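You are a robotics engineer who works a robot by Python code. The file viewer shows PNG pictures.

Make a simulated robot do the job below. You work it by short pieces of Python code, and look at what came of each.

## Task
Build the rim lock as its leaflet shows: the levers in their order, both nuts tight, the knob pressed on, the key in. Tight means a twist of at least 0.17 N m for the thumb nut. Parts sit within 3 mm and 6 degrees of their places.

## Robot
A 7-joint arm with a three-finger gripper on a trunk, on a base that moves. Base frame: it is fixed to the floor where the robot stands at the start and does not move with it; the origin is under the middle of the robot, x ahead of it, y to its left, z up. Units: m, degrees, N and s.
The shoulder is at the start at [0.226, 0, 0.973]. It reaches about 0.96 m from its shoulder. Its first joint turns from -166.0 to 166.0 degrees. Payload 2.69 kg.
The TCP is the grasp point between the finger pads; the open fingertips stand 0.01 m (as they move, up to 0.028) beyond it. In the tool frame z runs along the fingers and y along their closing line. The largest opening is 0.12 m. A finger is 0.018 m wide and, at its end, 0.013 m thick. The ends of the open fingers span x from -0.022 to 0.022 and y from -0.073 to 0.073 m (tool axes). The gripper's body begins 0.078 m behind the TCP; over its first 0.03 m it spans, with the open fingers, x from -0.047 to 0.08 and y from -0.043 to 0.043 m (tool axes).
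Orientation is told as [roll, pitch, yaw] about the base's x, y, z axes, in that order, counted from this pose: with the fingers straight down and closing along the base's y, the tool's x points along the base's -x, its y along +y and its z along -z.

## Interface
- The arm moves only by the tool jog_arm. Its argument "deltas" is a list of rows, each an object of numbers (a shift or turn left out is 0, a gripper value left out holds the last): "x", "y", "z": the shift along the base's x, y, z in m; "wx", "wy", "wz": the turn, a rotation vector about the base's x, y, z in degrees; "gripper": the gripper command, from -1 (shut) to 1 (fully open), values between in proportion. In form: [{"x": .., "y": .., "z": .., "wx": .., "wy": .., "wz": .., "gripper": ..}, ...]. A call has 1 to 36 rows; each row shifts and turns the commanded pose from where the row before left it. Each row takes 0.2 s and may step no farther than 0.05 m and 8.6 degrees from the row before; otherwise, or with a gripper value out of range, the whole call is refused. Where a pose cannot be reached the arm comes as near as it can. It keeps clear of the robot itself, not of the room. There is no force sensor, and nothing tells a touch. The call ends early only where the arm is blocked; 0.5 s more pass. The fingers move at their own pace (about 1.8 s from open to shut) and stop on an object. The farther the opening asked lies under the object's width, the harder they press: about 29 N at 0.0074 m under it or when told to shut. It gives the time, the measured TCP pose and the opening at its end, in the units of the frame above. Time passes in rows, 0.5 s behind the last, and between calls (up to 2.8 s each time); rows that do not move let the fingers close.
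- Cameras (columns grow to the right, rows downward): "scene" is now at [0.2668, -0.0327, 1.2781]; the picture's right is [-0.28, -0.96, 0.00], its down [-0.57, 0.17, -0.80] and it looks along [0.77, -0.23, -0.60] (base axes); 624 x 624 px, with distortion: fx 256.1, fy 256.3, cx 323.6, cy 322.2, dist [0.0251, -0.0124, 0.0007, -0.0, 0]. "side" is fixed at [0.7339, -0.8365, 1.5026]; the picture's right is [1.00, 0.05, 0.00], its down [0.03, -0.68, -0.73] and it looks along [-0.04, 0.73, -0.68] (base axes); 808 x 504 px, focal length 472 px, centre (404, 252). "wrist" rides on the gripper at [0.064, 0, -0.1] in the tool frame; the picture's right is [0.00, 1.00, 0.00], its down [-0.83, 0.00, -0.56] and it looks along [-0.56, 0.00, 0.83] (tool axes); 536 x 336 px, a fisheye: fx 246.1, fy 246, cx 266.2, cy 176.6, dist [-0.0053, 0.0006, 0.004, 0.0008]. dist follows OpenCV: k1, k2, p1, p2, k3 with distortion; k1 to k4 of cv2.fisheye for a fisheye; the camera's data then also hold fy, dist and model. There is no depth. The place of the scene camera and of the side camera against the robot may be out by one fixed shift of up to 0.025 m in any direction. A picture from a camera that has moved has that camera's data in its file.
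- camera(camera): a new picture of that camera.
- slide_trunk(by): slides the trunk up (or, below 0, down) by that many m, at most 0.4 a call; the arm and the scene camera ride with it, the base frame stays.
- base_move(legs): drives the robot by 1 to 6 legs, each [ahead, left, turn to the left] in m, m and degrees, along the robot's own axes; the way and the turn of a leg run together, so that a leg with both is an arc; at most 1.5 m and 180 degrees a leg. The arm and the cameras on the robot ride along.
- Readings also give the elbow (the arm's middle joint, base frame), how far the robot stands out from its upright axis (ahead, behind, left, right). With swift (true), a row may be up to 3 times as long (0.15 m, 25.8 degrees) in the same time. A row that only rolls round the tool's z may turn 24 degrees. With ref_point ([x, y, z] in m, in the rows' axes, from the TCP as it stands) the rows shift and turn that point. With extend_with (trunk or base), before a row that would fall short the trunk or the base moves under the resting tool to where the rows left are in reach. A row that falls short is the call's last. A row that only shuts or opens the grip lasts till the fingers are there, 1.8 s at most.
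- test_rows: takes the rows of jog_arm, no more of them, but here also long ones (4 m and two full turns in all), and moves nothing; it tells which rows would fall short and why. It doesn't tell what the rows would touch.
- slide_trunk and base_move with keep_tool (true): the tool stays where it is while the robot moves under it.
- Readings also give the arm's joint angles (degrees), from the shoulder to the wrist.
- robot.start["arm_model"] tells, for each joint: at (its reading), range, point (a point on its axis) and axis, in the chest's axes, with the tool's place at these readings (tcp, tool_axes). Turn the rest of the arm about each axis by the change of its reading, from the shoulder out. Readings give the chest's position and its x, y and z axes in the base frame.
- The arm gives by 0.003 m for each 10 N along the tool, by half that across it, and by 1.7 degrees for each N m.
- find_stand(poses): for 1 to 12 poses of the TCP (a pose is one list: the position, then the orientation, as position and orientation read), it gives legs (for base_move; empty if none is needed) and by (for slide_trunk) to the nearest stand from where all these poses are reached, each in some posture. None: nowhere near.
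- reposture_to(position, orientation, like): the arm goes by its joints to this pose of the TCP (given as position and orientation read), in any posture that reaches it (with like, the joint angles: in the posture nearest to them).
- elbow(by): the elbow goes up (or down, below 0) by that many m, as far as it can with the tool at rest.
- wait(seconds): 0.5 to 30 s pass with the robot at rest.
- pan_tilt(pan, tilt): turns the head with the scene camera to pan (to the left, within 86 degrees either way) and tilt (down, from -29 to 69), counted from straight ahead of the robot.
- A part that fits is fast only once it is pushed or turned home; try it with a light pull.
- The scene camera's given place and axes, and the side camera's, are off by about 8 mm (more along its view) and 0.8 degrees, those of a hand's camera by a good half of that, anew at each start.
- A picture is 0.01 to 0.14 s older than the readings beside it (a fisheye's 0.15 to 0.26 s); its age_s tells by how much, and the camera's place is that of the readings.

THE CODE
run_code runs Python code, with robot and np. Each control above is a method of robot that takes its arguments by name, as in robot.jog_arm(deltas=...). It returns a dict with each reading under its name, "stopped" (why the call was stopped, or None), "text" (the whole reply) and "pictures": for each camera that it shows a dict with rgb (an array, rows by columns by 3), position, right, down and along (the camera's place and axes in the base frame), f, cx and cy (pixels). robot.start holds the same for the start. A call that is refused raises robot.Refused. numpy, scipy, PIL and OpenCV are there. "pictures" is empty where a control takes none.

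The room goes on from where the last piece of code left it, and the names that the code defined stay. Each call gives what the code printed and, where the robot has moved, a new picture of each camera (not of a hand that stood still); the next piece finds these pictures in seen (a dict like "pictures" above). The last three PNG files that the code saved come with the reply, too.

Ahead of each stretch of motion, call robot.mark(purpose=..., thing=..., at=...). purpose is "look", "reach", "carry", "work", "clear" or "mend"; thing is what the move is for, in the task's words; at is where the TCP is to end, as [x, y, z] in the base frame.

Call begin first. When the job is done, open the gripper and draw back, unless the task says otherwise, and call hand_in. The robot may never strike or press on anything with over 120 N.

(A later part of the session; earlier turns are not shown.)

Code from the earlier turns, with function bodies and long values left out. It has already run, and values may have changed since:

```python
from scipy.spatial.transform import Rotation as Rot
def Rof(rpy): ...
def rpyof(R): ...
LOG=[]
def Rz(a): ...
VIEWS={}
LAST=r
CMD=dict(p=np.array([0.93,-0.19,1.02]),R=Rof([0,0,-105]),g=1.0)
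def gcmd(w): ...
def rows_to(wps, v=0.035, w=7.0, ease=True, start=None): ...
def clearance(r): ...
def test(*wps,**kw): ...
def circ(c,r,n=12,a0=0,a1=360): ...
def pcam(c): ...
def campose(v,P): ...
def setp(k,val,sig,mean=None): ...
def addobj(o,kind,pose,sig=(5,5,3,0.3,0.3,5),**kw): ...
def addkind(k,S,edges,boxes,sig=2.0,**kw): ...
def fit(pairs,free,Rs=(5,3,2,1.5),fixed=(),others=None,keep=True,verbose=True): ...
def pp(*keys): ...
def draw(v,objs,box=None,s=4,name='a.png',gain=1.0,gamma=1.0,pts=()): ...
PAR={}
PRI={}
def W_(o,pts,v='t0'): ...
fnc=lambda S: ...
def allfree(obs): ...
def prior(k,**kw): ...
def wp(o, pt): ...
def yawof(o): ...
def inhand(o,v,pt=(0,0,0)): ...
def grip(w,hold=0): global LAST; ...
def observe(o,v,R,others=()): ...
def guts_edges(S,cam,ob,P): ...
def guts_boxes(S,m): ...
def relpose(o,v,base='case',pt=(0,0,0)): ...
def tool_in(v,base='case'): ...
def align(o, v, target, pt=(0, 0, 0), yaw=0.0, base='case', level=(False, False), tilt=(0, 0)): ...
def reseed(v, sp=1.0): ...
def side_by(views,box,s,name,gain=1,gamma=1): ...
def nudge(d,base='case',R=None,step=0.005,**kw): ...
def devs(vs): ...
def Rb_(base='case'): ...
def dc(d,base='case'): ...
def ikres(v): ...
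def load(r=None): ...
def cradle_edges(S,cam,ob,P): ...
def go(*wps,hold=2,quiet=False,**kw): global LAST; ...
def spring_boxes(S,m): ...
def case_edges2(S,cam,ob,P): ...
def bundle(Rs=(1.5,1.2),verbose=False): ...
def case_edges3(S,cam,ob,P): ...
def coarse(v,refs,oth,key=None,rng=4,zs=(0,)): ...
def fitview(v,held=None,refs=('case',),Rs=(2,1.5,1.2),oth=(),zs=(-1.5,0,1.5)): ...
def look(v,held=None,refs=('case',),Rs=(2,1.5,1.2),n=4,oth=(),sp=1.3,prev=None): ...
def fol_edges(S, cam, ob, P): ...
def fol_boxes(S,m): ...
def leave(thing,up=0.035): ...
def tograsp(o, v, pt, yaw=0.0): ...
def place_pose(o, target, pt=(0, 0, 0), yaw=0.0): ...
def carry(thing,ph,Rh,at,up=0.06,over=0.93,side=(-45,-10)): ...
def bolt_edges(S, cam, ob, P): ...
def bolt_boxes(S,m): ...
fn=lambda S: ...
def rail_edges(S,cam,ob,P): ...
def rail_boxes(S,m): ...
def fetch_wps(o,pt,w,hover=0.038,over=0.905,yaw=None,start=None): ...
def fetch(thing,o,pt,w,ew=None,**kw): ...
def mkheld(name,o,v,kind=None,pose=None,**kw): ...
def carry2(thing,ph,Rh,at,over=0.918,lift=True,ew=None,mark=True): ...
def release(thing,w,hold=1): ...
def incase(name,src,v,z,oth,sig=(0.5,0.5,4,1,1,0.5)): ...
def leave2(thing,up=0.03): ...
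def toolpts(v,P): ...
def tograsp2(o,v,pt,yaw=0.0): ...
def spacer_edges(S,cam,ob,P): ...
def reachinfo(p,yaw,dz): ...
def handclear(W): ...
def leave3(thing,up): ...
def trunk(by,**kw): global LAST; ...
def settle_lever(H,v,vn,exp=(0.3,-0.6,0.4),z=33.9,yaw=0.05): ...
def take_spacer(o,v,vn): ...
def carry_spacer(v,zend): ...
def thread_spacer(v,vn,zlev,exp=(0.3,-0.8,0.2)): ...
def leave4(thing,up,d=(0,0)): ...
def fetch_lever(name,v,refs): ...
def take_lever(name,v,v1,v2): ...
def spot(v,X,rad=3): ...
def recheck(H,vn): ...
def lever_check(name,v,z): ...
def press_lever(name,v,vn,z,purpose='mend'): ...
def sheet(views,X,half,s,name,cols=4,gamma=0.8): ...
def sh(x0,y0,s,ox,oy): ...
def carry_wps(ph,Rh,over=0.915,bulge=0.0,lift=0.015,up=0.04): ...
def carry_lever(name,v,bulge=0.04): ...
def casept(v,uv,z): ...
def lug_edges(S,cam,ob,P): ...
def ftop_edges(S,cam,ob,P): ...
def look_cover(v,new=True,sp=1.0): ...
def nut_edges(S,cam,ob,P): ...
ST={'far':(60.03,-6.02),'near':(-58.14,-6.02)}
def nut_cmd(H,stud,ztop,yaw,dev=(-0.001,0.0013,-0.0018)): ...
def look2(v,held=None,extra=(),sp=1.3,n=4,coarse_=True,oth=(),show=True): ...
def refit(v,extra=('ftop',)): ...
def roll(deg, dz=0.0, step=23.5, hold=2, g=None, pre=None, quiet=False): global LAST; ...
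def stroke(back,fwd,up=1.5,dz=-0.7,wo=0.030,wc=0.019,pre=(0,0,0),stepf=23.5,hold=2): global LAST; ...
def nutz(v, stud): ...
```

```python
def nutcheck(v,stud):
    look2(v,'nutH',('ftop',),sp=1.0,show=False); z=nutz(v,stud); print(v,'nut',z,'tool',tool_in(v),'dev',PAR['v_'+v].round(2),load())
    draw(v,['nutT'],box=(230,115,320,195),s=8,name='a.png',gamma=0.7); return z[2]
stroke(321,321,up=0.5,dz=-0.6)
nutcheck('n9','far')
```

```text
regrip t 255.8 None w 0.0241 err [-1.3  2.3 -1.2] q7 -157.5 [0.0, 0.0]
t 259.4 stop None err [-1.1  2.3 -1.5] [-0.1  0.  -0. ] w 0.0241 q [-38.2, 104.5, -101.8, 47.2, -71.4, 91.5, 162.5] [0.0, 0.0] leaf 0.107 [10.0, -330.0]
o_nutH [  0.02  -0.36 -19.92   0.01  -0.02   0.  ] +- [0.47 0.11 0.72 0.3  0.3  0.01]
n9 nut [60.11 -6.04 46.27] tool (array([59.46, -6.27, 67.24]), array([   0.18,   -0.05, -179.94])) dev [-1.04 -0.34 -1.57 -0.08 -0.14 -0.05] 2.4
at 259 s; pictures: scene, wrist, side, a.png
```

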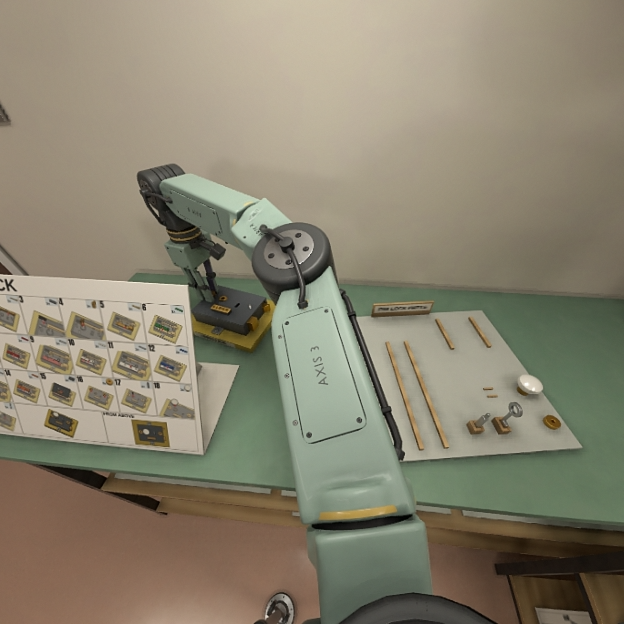

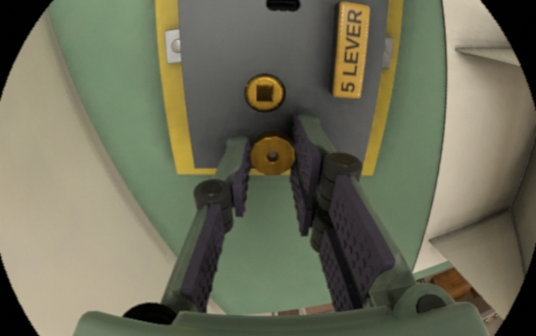

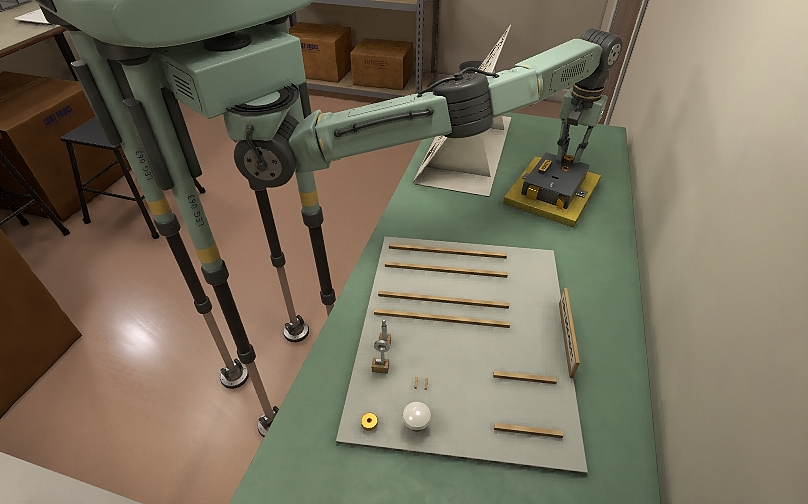

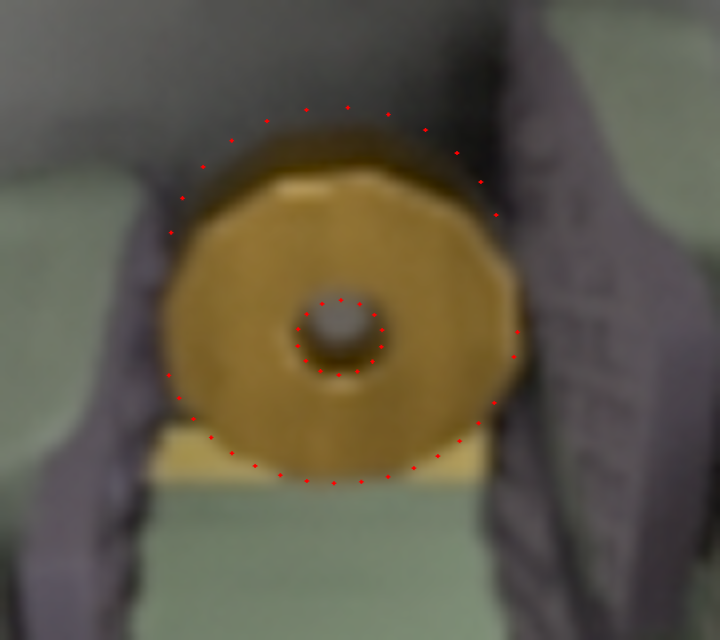

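```python
stroke(321,321,up=0.6,dz=-0.5)
nutcheck('n10','far')
side_by(['n7','n8','n9','n10'],(245,125,300,185),6.5,'b.png',gamma=0.7)
```

```text
regrip t 264.3 None w 0.0241 err [-0.7  2.2 -1.8] q7 -157.3 [0.0, 0.0]
t 267.9 stop None err [-1.8  0.3 -1.3] [-0.1  0.   0.2] w 0.0241 q [-38.1, 104.2, -101.0, 47.3, -72.2, 91.9, 162.4] [-0.0001, 0.0] leaf 0.107 [10.0, -330.0]
o_nutH [  0.01  -0.26 -19.65  -0.01   0.02  -0.  ] +- [0.46 0.1  0.7  0.3  0.29 0.01]
n10 nut [60.08 -6.17 45.81] tool (array([58.78, -6.53, 67.45]), array([   0.14,   -0.01, -179.67])) dev [-1.15 -1.06 -1.47 -0.02 -0.12  0.22] 4.7
at 268 s; pictures: scene, wrist, side, a.png, b.png
```

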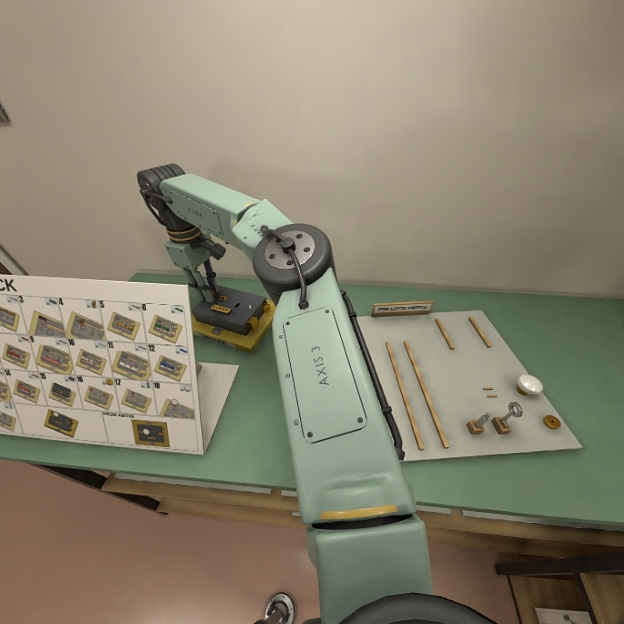

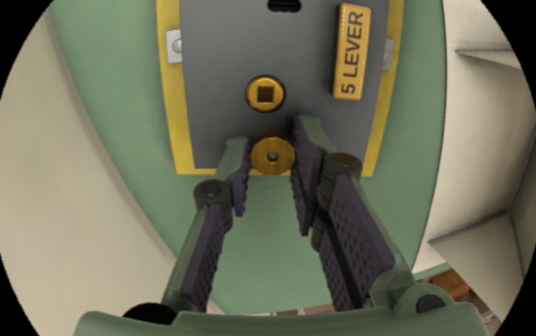

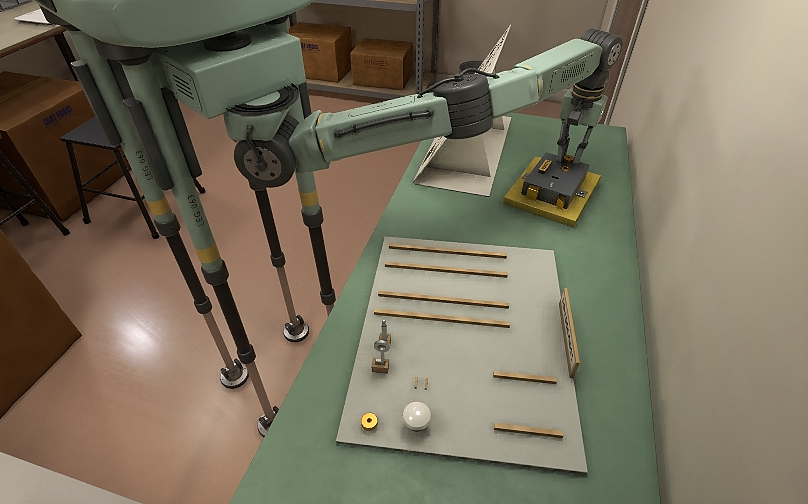

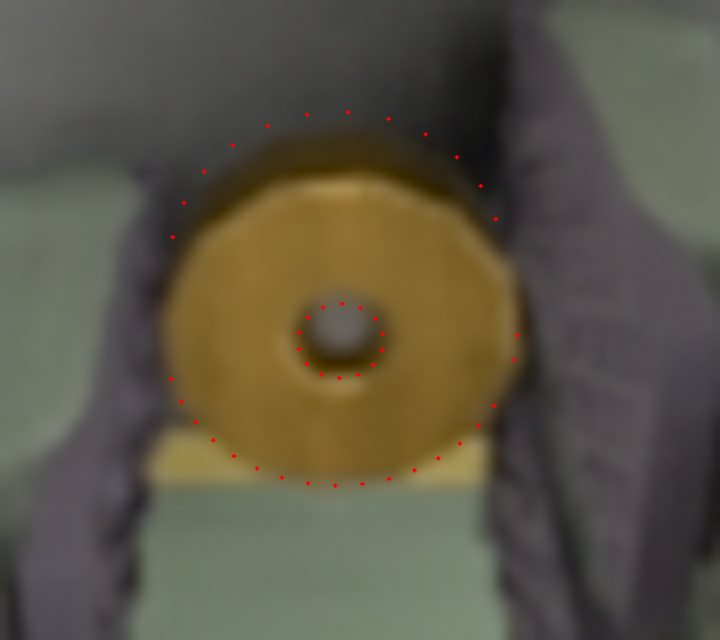

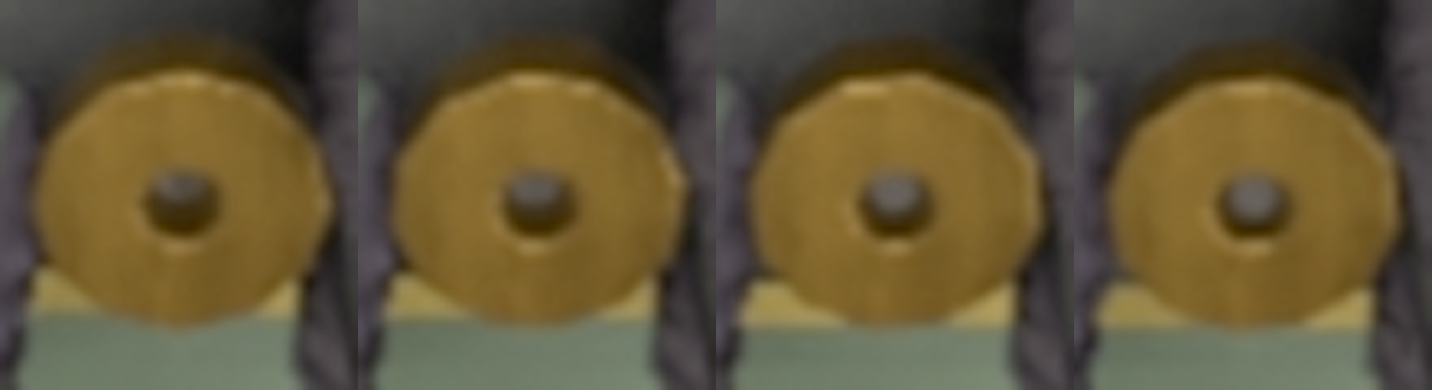

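```python
def yawerr(r=None):
    r=r or LAST; return float(np.degrees(Rot.from_matrix(Rof(r['orientation'])@CMD['R'].T).as_rotvec())[2])
stroke(321,141,up=0.3,dz=-0.4,pre=(0.6,0.3,0))
nutcheck('n11','far')
if yawerr()<0.5 and PAR['v_n11'][5]<0.55:
    roll(180); nutcheck('n12','far')
```

```text
regrip t 272.5 None w 0.0241 err [-0.1  2.1 -2.6] q7 -157.3 [0.0, -0.0002]
t 274.4 stop None err [ 0.8  1.5 -1.2] [ 0.1 -0.   0.2] w 0.0241 q [-37.6, 100.8, -92.9, 47.5, -80.0, 95.0, -16.5] [0.0, -0.0001] leaf 0.108 [190.0, -150.0]
o_nutH [ -0.74  -0.4  -21.49  -0.    -0.04   0.  ] +- [0.44 0.14 0.7  0.3  0.29 0.01]
n11 nut [60.08 -6.29 42.12] tool (array([63.52, -5.76, 67.76]), array([ 0.08, -0.13,  0.41])) dev [ 0.46  2.78 -1.05  0.2   0.    0.3 ] 2.4
t 276.5 stop None err [ 0.   0.6 -1.9] [0.  0.  0.2] w 0.0241 q [-38.1, 104.0, -100.5, 47.3, -72.6, 92.0, 162.6] [0.0002, -0.0001] leaf 0.107 [10.0, -330.0]
o_nutH [ -0.14  -0.3  -20.39  -0.    -0.01  -0.  ] +- [0.44 0.09 0.68 0.3  0.29 0.01]
n12 nut [60.12 -6.23 45.75] tool (array([59.42, -6.55, 66.99]), array([   0.14,    0.02, -179.35])) dev [-0.85 -1.19 -1.82  0.   -0.14  0.54] -2.4
at 277 s; pictures: scene, wrist, side, a.png
```

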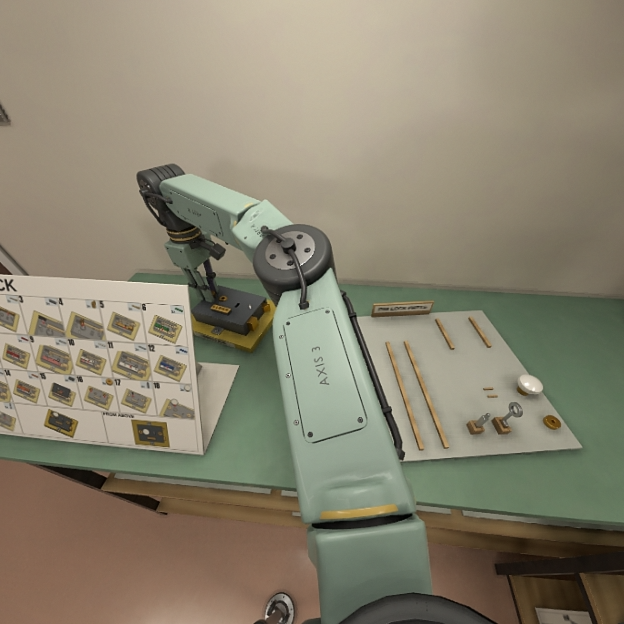

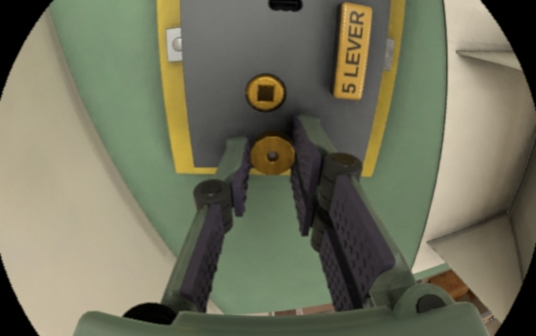

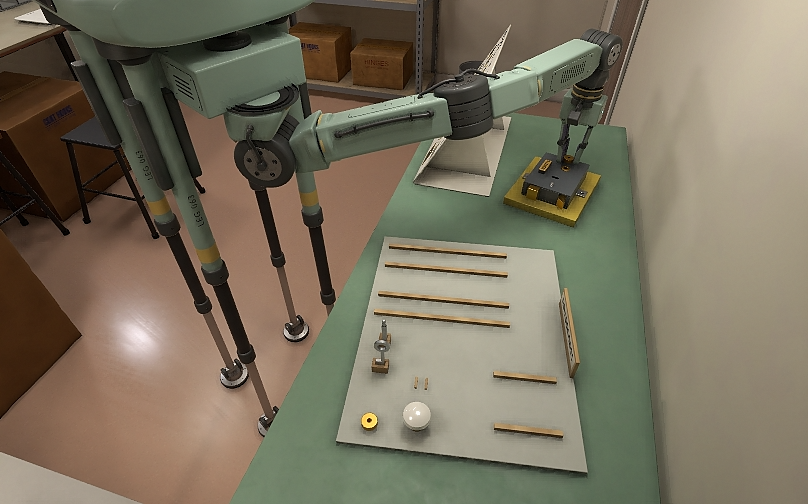

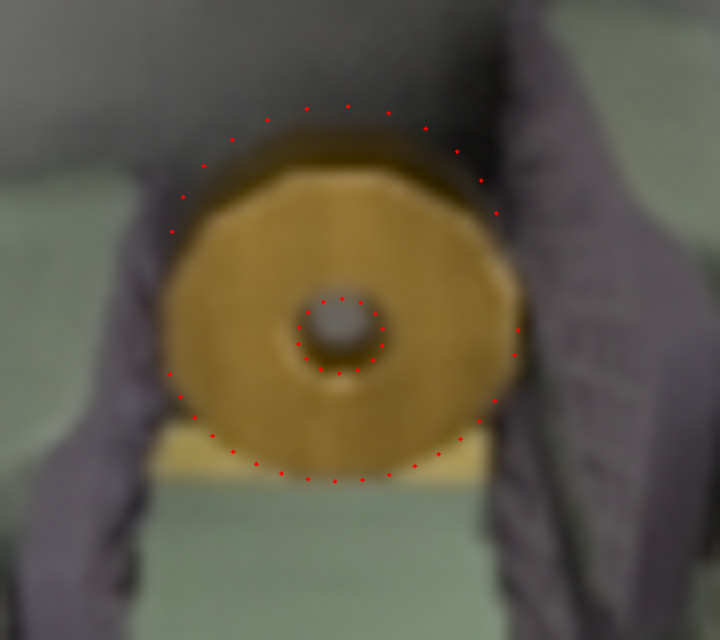

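```python
PAR['v_n11'][:]=[-0.5,0,-1.3,0,0,0.2]; PRI['v_n11'][0][:3]=[-0.5,0,-1.3]; refit('n11'); print(tool_in('n11'))
def nut_edges2(S,cam,ob,P):
    R=S['R']; return [circ((0,0,-0.4),R,36),circ((0,0,0),S['r'],14)]
addkind('nuttop',dict(R=12.0,r=3.3),nut_edges2,lambda S,m:[],sig=0.5)
for a,b in (('n6','n7'),('n11','n12'),('n11','n10')):
    addobj('nutT','nuttop',(60.1,-6.1,46.5,0,0,0),(1,1,3,0.05,0.05,0.01),on='case',fm=0.3)
    fit([('nutT',a),('nutT',b)],['o_nutT','s_nuttop'],Rs=(2,1.5,1.2,1.2),others={a:[],b:[]},keep=False); pp('o_nutT','s_nuttop')
side_by(['n6','n11','n10','n12'],(245,125,300,185),6.5,'b.png',gamma=0.7)
for c,r in LOG[-1:]: pass
for v in ('n4','n5','n6','n7','n8','n9','n10','n11','n12'):
    rd=VIEWS[v]['read']; print(v,PAR['v_'+v][3:].round(2),np.degrees(Rot.from_matrix(Rof(rd['orientation'])@VIEWS[v]['cmd'][1].T).as_rotvec()).round(2),rd['gripper_width'],rd['chest axes'][2])
draw('n11',['nutT','coverC','ftop'],box=(200,90,350,240),s=6,name='a.png',gamma=0.8)
```

```text
[('case', 47, 0.12), ('coverC', 47, 0.19), ('ftop', 20, 0.11)]
v_n11 [-0.73  0.79 -1.52  0.36 -0.04  0.34] +- [0.19 0.21 0.22 0.13 0.12 0.13]
(array([61.2 , -5.69, 67.29]), array([ 0.12, -0.28,  0.44]))
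nutT@n6 n47 med0.31 in0.68 | nutT@n7 n47 med0.19 in0.83
o_nutT [59.97 -6.07 47.87 -0.   -0.   -0.  ] +- [0.05 0.05 0.09 0.05 0.05 0.01]
s_nuttop {'R': 11.97, 'r': 3.28}
nutT@n11 n48 med0.35 in0.73 | nutT@n12 n47 med0.25 in0.62
o_nutT [60.   -6.08 45.4   0.   -0.01  0.  ] +- [0.05 0.05 0.09 0.05 0.05 0.01]
s_nuttop {'R': 12.0, 'r': 3.3}
nutT@n11 n49 med0.27 in0.80 | nutT@n10 n48 med0.35 in0.62
o_nutT [60.   -5.98 45.39  0.   -0.    0.  ] +- [0.05 0.05 0.09 0.05 0.05 0.01]
s_nuttop {'R': 11.95, 'r': 3.33}
n4 [-0.18 -0.19 -0.15] [-0.19 -0.08  0.1 ] 0.0242 [0.0, 0.0, 1.0]
n5 [-0.04 -0.38 -0.16] [ 0.02 -0.32  0.1 ] 0.0242 [0.0, 0.0, 1.0]
n6 [ 0.12 -0.02  0.29] [-0.18  0.1   0.2 ] 0.0242 [-0.0004, 0.0, 1.0]
n7 [ 0.06 -0.22  0.37] [ 0.52 -0.29 -0.3 ] 0.0241 [-0.0001, 0.0001, 1.0]
n8 [ 0.07 -0.12  0.22] [ 0.18 -0.1   0.1 ] 0.0241 [0.0001, 0.0001, 1.0]
n9 [-0.08 -0.14 -0.05] [-0.09  0.05 -0.  ] 0.0241 [0.0, 0.0, 1.0]
n10 [-0.02 -0.12  0.22] [-0.09  0.05  0.2 ] 0.0241 [-0.0001, 0.0, 1.0]
n11 [ 0.36 -0.04  0.34] [ 0.09 -0.05  0.2 ] 0.0241 [0.0, -0.0001, 1.0]
n12 [ 0.   -0.14  0.54] [0.  0.  0.2] 0.0241 [0.0002, -0.0001, 1.0]
at 277 s; pictures: b.png, a.png
```

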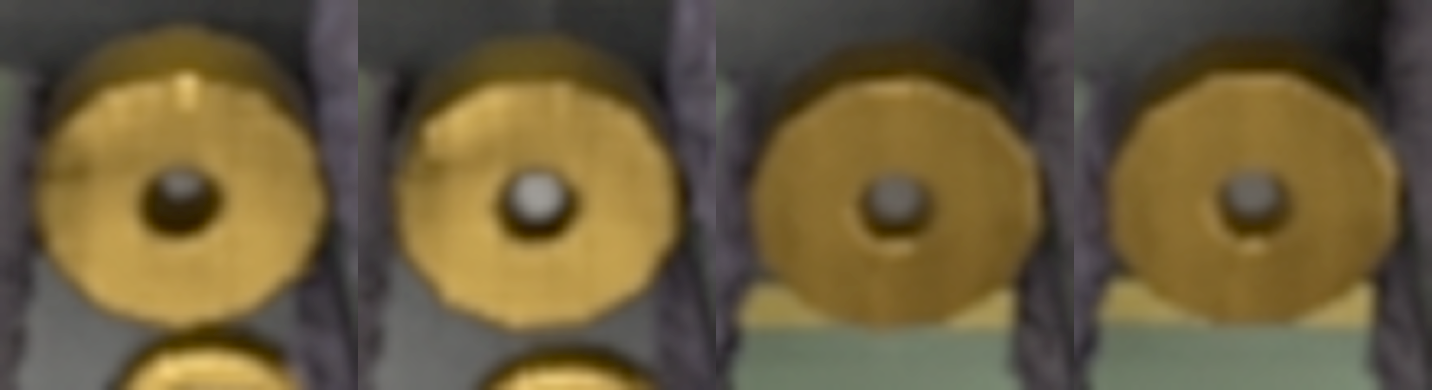

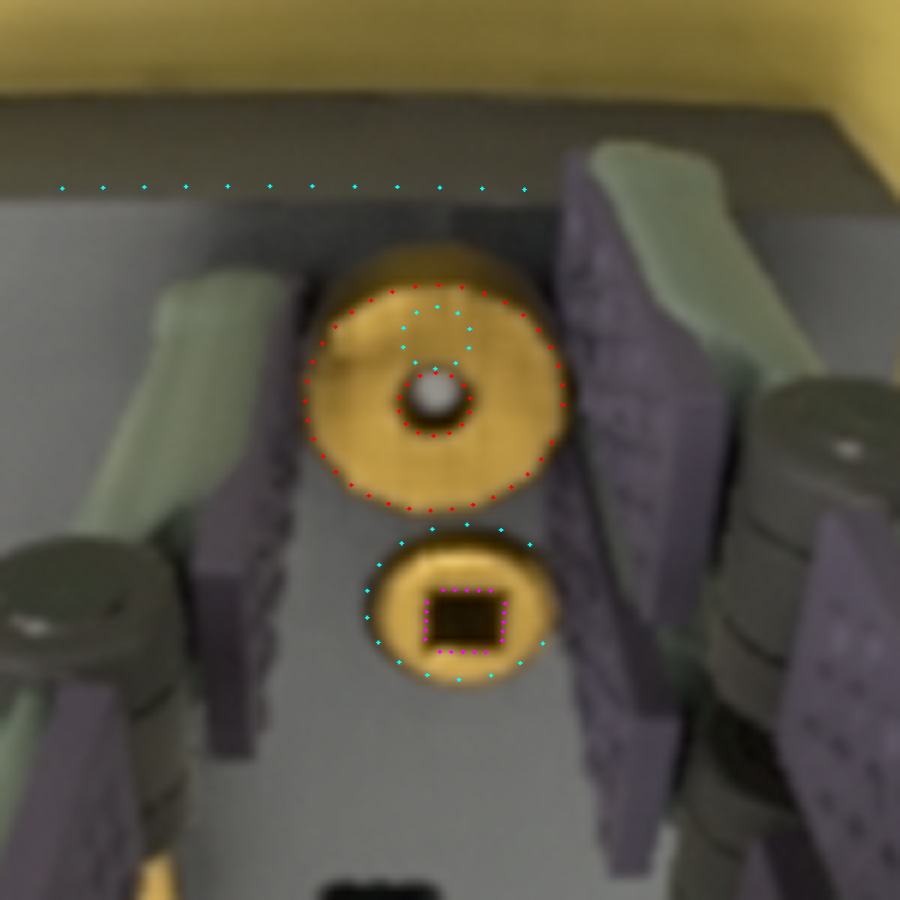

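```python
from scipy.ndimage import map_coordinates
def nutphase(v,c,z,show=False):
    # radial edge position against angle (case axes); phase of the 12th harmonic = angle of a vertex, mod 30
    th=np.radians(np.arange(0,360,1.5)); rr=np.arange(10.2,13.8,0.1); im=VIEWS[v]['rgb'].astype(float); g=im[...,0]-im[...,2]*0.9
    P=np.stack([c[0]+np.outer(np.cos(th),rr),c[1]+np.outer(np.sin(th),rr),np.full((len(th),len(rr)),z-0.4)],-1).reshape(-1,3)
    cp,cR=campose(v,PAR); uv=pcam((W_('case',P,v)-cp)@cR); I=map_coordinates(g,[uv[:,1],uv[:,0]],order=3).reshape(len(th),len(rr))
    d=-np.gradient(I,axis=1); w=np.clip(d,0,None)**3; e=(w*rr).sum(1)/(w.sum(1)+1e-9); s=d.max(1); wt=np.clip(s/np.median(s),0,1)**2
    A=np.stack([np.ones_like(th)]+[f(k*th) for k in (1,2,3,4,5,6,12) for f in (np.cos,np.sin)],1)
    for _ in range(4):
        x=np.linalg.lstsq(A*wt[:,None],e*wt,rcond=None)[0]; r=e-A@x; wt=np.clip(s/np.median(s),0,1)**2/np.sqrt(1+(r/0.15)**2)
    return round(np.degrees(np.arctan2(x[-1],x[-2]))/12%30,1),round(float(np.hypot(x[-1],x[-2])),3),round(float(np.median(np.abs(r))),3)
for v,z in (('n4',50.6),('n5',48.9),('n6',48.2),('n7',47.5),('n8',46.6),('n9',45.9),('n10',45.4),('n11',45.4),('n12',45.4)):
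    ph=nutphase(v,(60,-6.05),z); hy=tool_in(v)[1][2]; print(v,'case phase',ph,'hand yaw',hy,'in hand',round((ph[0]-hy)%30,1))
```

```text
n4 case phase (np.float64(20.0), 0.123, 0.054) hand yaw 140.96 in hand 29.0
n5 case phase (np.float64(19.6), 0.116, 0.043) hand yaw 140.95 in hand 28.7
n6 case phase (np.float64(0.6), 0.117, 0.038) hand yaw 0.4 in hand 0.2
n7 case phase (np.float64(0.1), 0.091, 0.047) hand yaw -179.53 in hand 29.6
n8 case phase (np.float64(9.6), 0.116, 0.054) hand yaw -179.67 in hand 9.3
n9 case phase (np.float64(20.4), 0.118, 0.056) hand yaw -179.94 in hand 20.3
n10 case phase (np.float64(22.0), 0.111, 0.054) hand yaw -179.67 in hand 21.7
n11 case phase (np.float64(21.2), 0.131, 0.027) hand yaw 0.44 in hand 20.8
n12 case phase (np.float64(17.1), 0.132, 0.049) hand yaw -179.35 in hand 16.4
at 277 s; pictures: none, as the robot has not moved
```

```python
stroke(60,0,up=0.0,wc=0.010)
look2('n13','nutH',('ftop',),sp=1.0,show=False); print('before',nutphase('n13',(60,-6.05),45.4),tool_in('n13'),PAR['v_n13'].round(2),yawerr())
roll(60,step=8,hold=1)
look2('n14','nutH',('ftop',),sp=1.0,show=False); print('after',nutphase('n14',(60,-6.05),45.4),tool_in('n14'),PAR['v_n14'].round(2),yawerr())
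side_by(['n12','n13','n14'],(245,125,300,185),6.5,'b.png',gamma=0.7)
```

```text
regrip t 278.9 None w 0.0244 err [-2.2  1.8 -1.3] q7 103.3 [0.0002, 0.0001]
o_nutH [ -0.46  -0.71 -22.74   0.03  -0.07   0.  ] +- [0.43 0.09 0.69 0.29 0.29 0.01]
before (np.float64(17.6), 0.126, 0.03) (array([60.55, -6.03, 67.13]), array([   0.18,   -0.01, -119.86])) [-0.75  0.06 -1.68  0.13 -0.17  0.03] 0.20000000000001739
t 280.9 stop None err [ 0.4  1.  -2.2] [ 0.1 -0.   0.4] w 0.0236 q [-38.1, 104.5, -101.9, 47.7, -71.4, 91.1, 162.4] [0.0, -0.0002] leaf 0.108 [10.0, -330.0]
o_nutH [  0.14  -0.31 -20.54   0.01   0.    -0.  ] +- [0.47 0.1  0.72 0.3  0.3  0.01]
after (np.float64(19.2), 0.083, 0.052) (array([60.08, -7.67, 65.49]), array([   0.01,    0.1 , -179.45])) [ 0.45 -1.14 -3.32  0.14 -0.06  0.44] 0.39999989846069034
at 281 s; pictures: scene, wrist, side, b.png
```

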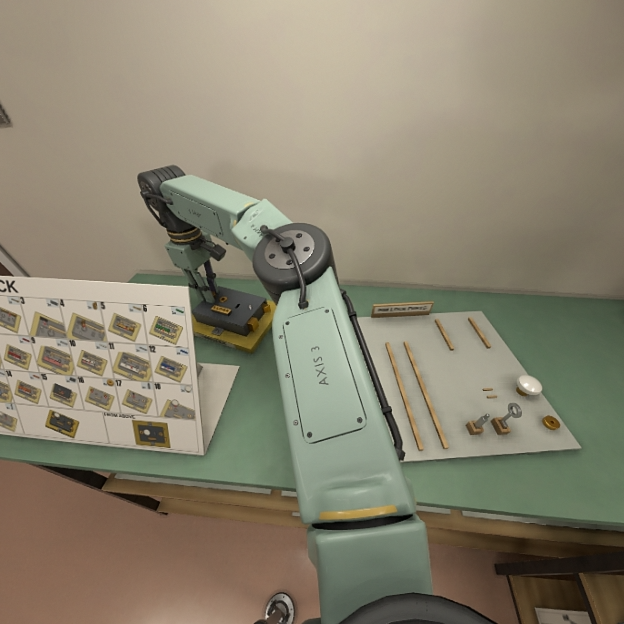

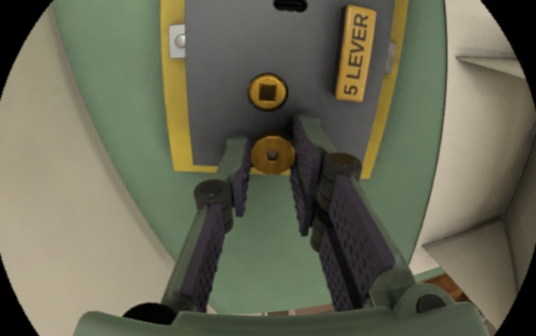

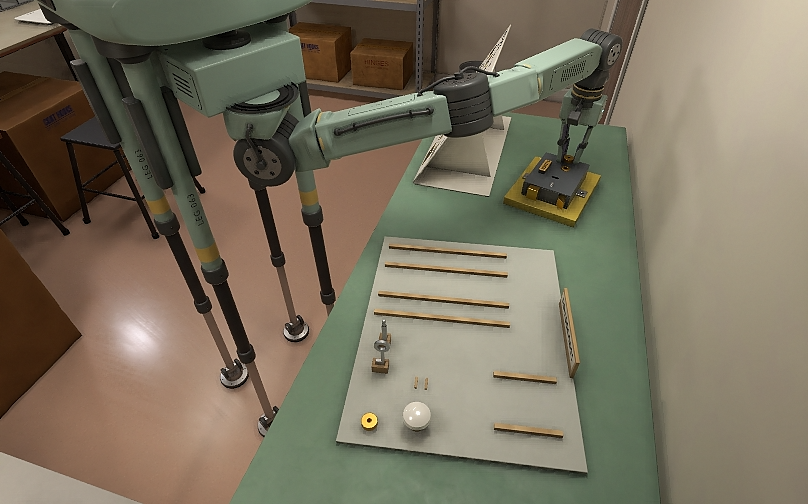

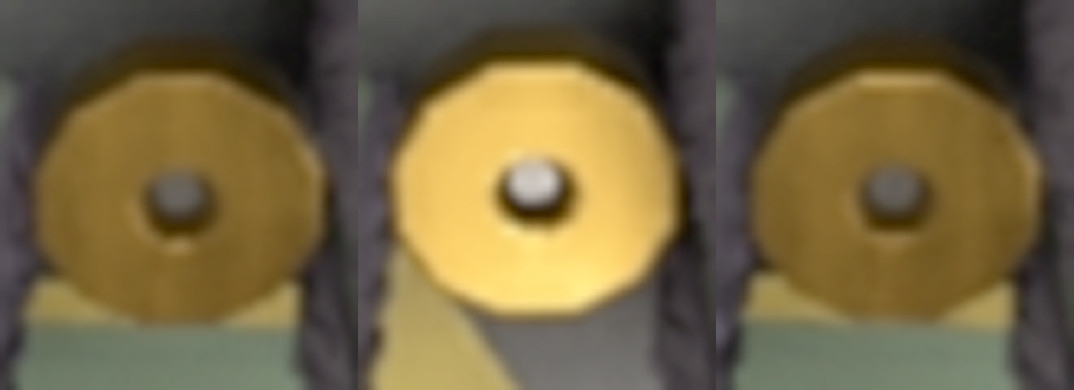

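```python
roll(7,step=3.5,hold=1)
look2('n15','nutH',('ftop',),sp=1.0,show=False); print('after',nutphase('n15',(60,-6.05),45.4),tool_in('n15'),PAR['v_n15'].round(2),yawerr())
side_by(['n13','n14','n15'],(245,125,300,185),6.5,'b.png',gamma=0.7)
```

```text
t 281.6 stop None err [-1.2  0.6 -1.8] [ 0.  -0.3  0.5] w 0.0239 q [-37.8, 104.7, -102.3, 48.2, -71.1, 90.8, 169.4] [0.0001, -0.0002] leaf 0.109 [0.0, -340.0]
o_nutH [ -0.08  -0.35 -19.66   0.01  -0.    -0.  ] +- [0.46 0.1  0.71 0.3  0.3  0.01]
after (np.float64(16.3), 0.125, 0.053) (array([58.74, -6.5 , 67.31]), array([  0.28,  -0.09, 174.06])) [-1.22 -1.76 -1.5  -0.19 -0.18  0.95] 0.49964991875728865
at 282 s; pictures: scene, wrist, side, b.png
```

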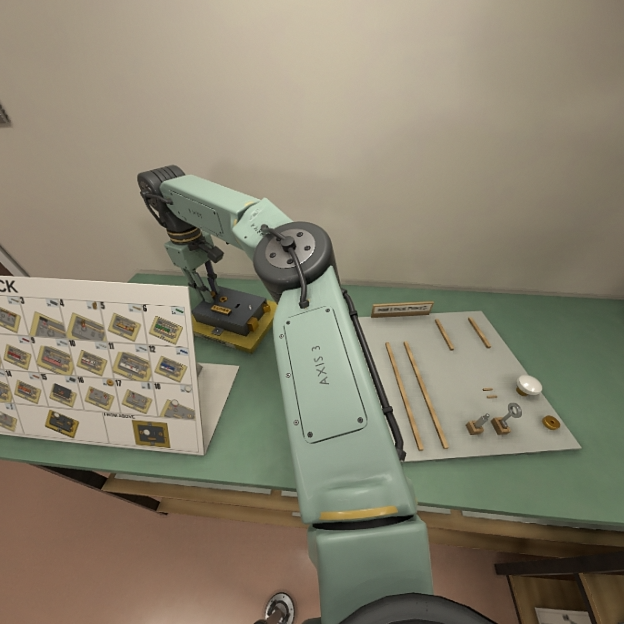

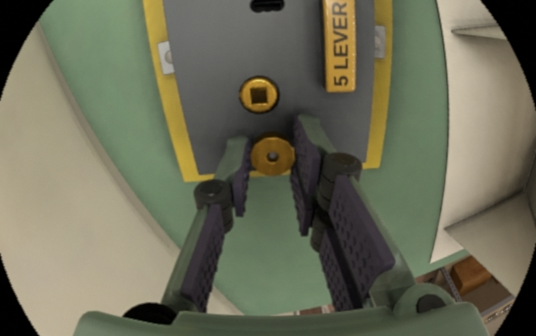

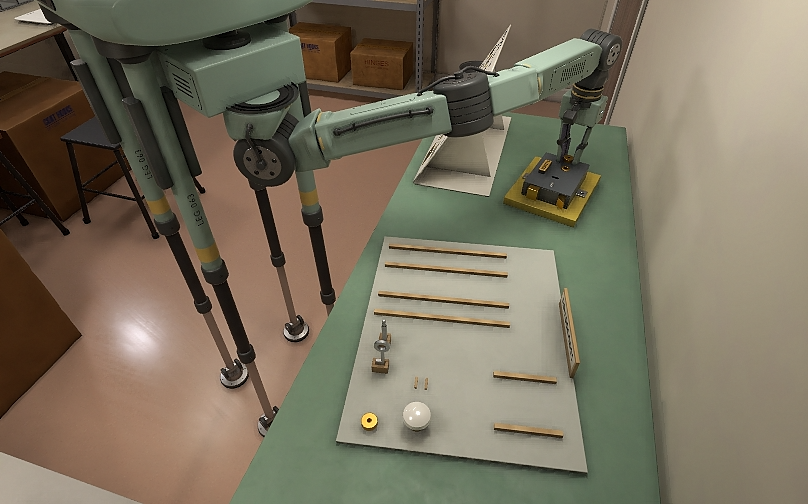

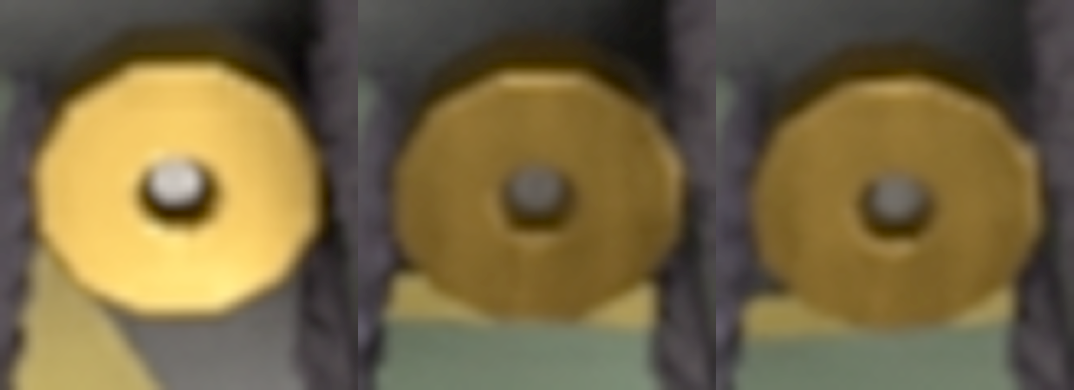

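```python
y0=tool_in('n15')[1][2]; e0=yawerr(); q0=LAST['joint angles']
release('thumb nut',0.032,hold=2)
look2('n16',None,('ftop',),sp=1.0,show=False); print(nutphase('n16',(60,-6.05),45.4),tool_in('n16'),PAR['v_n16'].round(2),yawerr(),q0,LAST['joint angles'])
print('spring-back deg',y0-tool_in('n16')[1][2],e0-yawerr(),'-> Nm',(y0-tool_in('n16')[1][2])/1.7)
addobj('nutF','nuttop',(60.0,-6.05,45.4,0,0,0),(0.15,0.15,2,0.05,0.05,0.01),on='case',fm=0.3)
fit([('nutF','n16')],['o_nutF'],Rs=(2,1.5,1.2),others={'n16':[]},keep=False); pp('o_nutF')
draw('n16',['nutF'],box=(230,115,320,195),s=8,name='a.png',gamma=0.7)
```

```text
t 282.5 grip 0.0318 None err [-1.2  1.9 -2.9]
(np.float64(17.0), 0.115, 0.045) (array([60.21, -4.85, 67.19]), array([  0.31,   0.07, 172.86])) [-1.95  0.33 -1.62 -0.07 -0.3  -0.25] -0.10026154554001657 [-37.8, 104.7, -102.3, 48.2, -71.1, 90.8, 169.4] [-38.0, 104.7, -102.3, 48.0, -71.0, 90.8, 170.1]
spring-back deg 1.1999999999999886 0.5999114642973052 -> Nm 0.7058823529411699
nutF@n16 n47 med0.42 in0.64
o_nutF [59.92 -6.03 45.53 -0.   -0.    0.  ] +- [0.14 0.07 0.31 0.05 0.05 0.01]
at 283 s; pictures: scene, wrist, side, a.png
```

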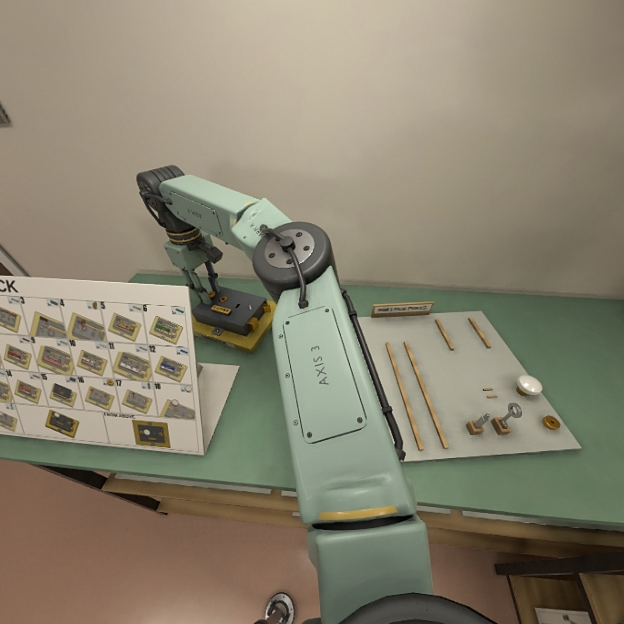

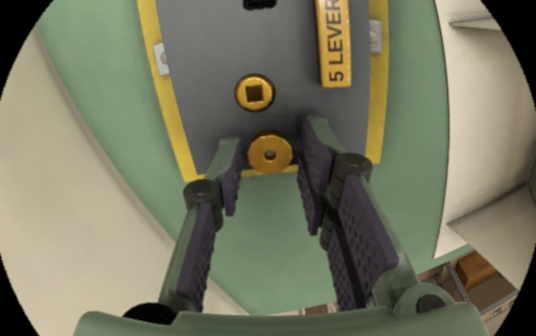

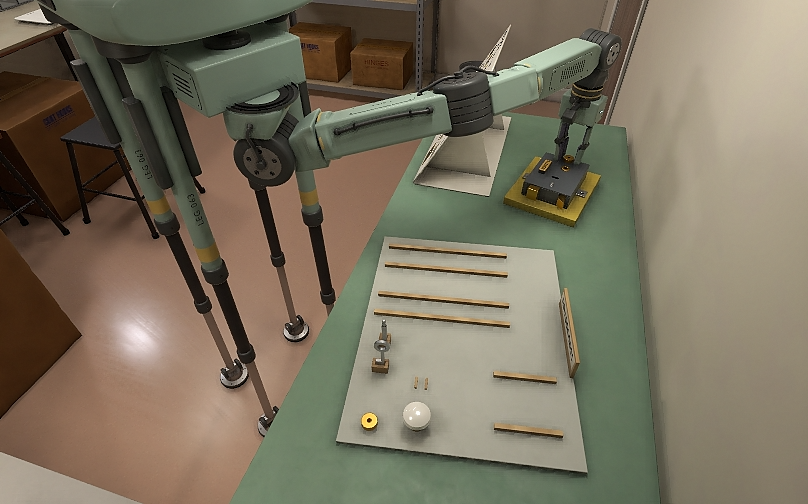

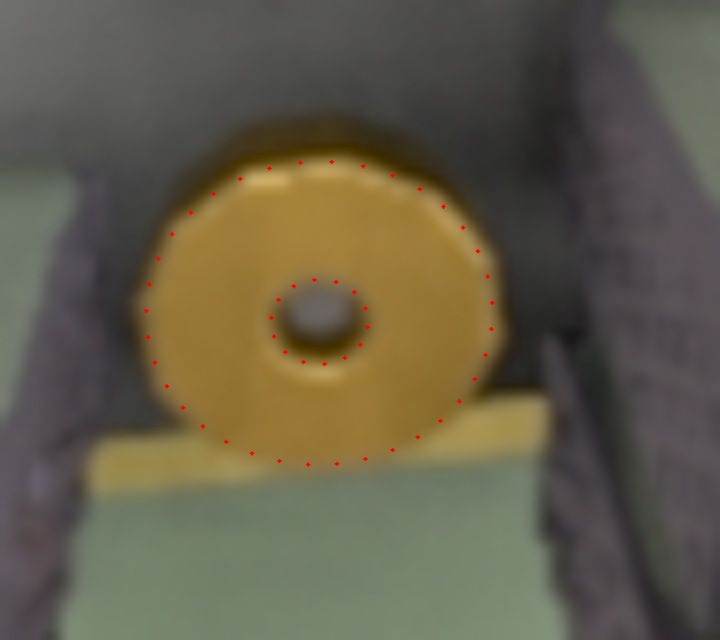

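```python
print(rpyof(CMD['R']))
for o in ('nut1','nut2'): PAR['o_'+o][2]=818.6; PRI['o_'+o][0][2]=818.6; PRI['o_'+o][1][2]=0.4
PAR['s_nut'][:]=[12.3,9.5,3.2]; prior('nut',h=(9.5,0.5),R=(12.3,0.15),r=(3.2,0.2))
fit([('nut2','n0'),('nut2','n1'),('nut2','l1'),('nut2','l2'),('nut2','q0')],['o_nut2'],Rs=(2,1.5,1.2),others={v:[] for v in ('n0','n1','l1','l2','q0')},keep=False); pp('o_nut2')
pn=wp('nut2',(0,0,0))-np.array([-0.0015,0.0028,-0.0013]); yw=-139
sv=dict(CMD); CMD['p']=CMD['p']+[0,0,0.026]; p1=CMD['p'].copy(); y0=rpyof(CMD['R'])[2]
W=[((0.96,-0.10,0.925),y0+58,gcmd(0.035),0.047),((0.78,-0.38,0.925),y0+125,None,0.047),(pn+[0.012,0.016,0.085],yw-10,None,0.04),(pn+[0,0,0.040],yw,None,0.022)]
print(handclear(W),len(rows_to(W,w=8.4)[0])); CMD.update(sv)
t=test((p1,None,None,0.02),*W,(pn+[0,0,0.02],None,None,0.01),w=8.4)
if 'every row' in t['text']:
    leave4('thumb nut',0.026)
    robot.mark(purpose='reach',thing='thumb nut',at=[float(v) for v in pn+[0,0,0.021]]); go(*W,w=8.4)
    look('m0',None,('cradle','nut2'),oth=(),sp=1.5)
    print(tool_in('m0','nut2'),load())
    draw('m0',['cradle','nut2'],box=(110,0,430,300),s=3,name='a.png')
```

```text
[ 0.  0. 54.]
nut2@n0 n48 med0.18 in0.81 | nut2@n1 n48 med0.39 in0.65 | nut2@l1 n48 med0.52 in0.46 | nut2@l2 n48 med0.32 in0.75 | nut2@q0 n47 med0.32 in0.81
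o_nut2 [ 683.21 -492.1   818.59    0.      0.     85.6 ] +- [0.06 0.09 0.09 0.05 0.05 0.01]
(array([0.201, 0.192]), 28) 23
every row is in reach
t 288.6 rows 25 stop None err [-1.9  2.3 -1.1] [ 0.3 -0.2  0.2] w 0.0351 q [76.6, 95.7, -83.5, 107.3, -82.5, 94.3, -50.5] chest 1.0212 [0.0, 0.0] leaf 0.375
nut2@m0 n48 med0.29 in0.73
v_m0 [ 0.21  2.94  1.84  0.05 -0.02 -0.  ] +- [0.3  0.29 0.66 0.2  0.2  0.2 ]
(array([ 0.27, -1.69, 43.14]), array([  0.02,  -0.05, -44.6 ])) 2.4
at 289 s; pictures: scene, wrist, side, a.png
```

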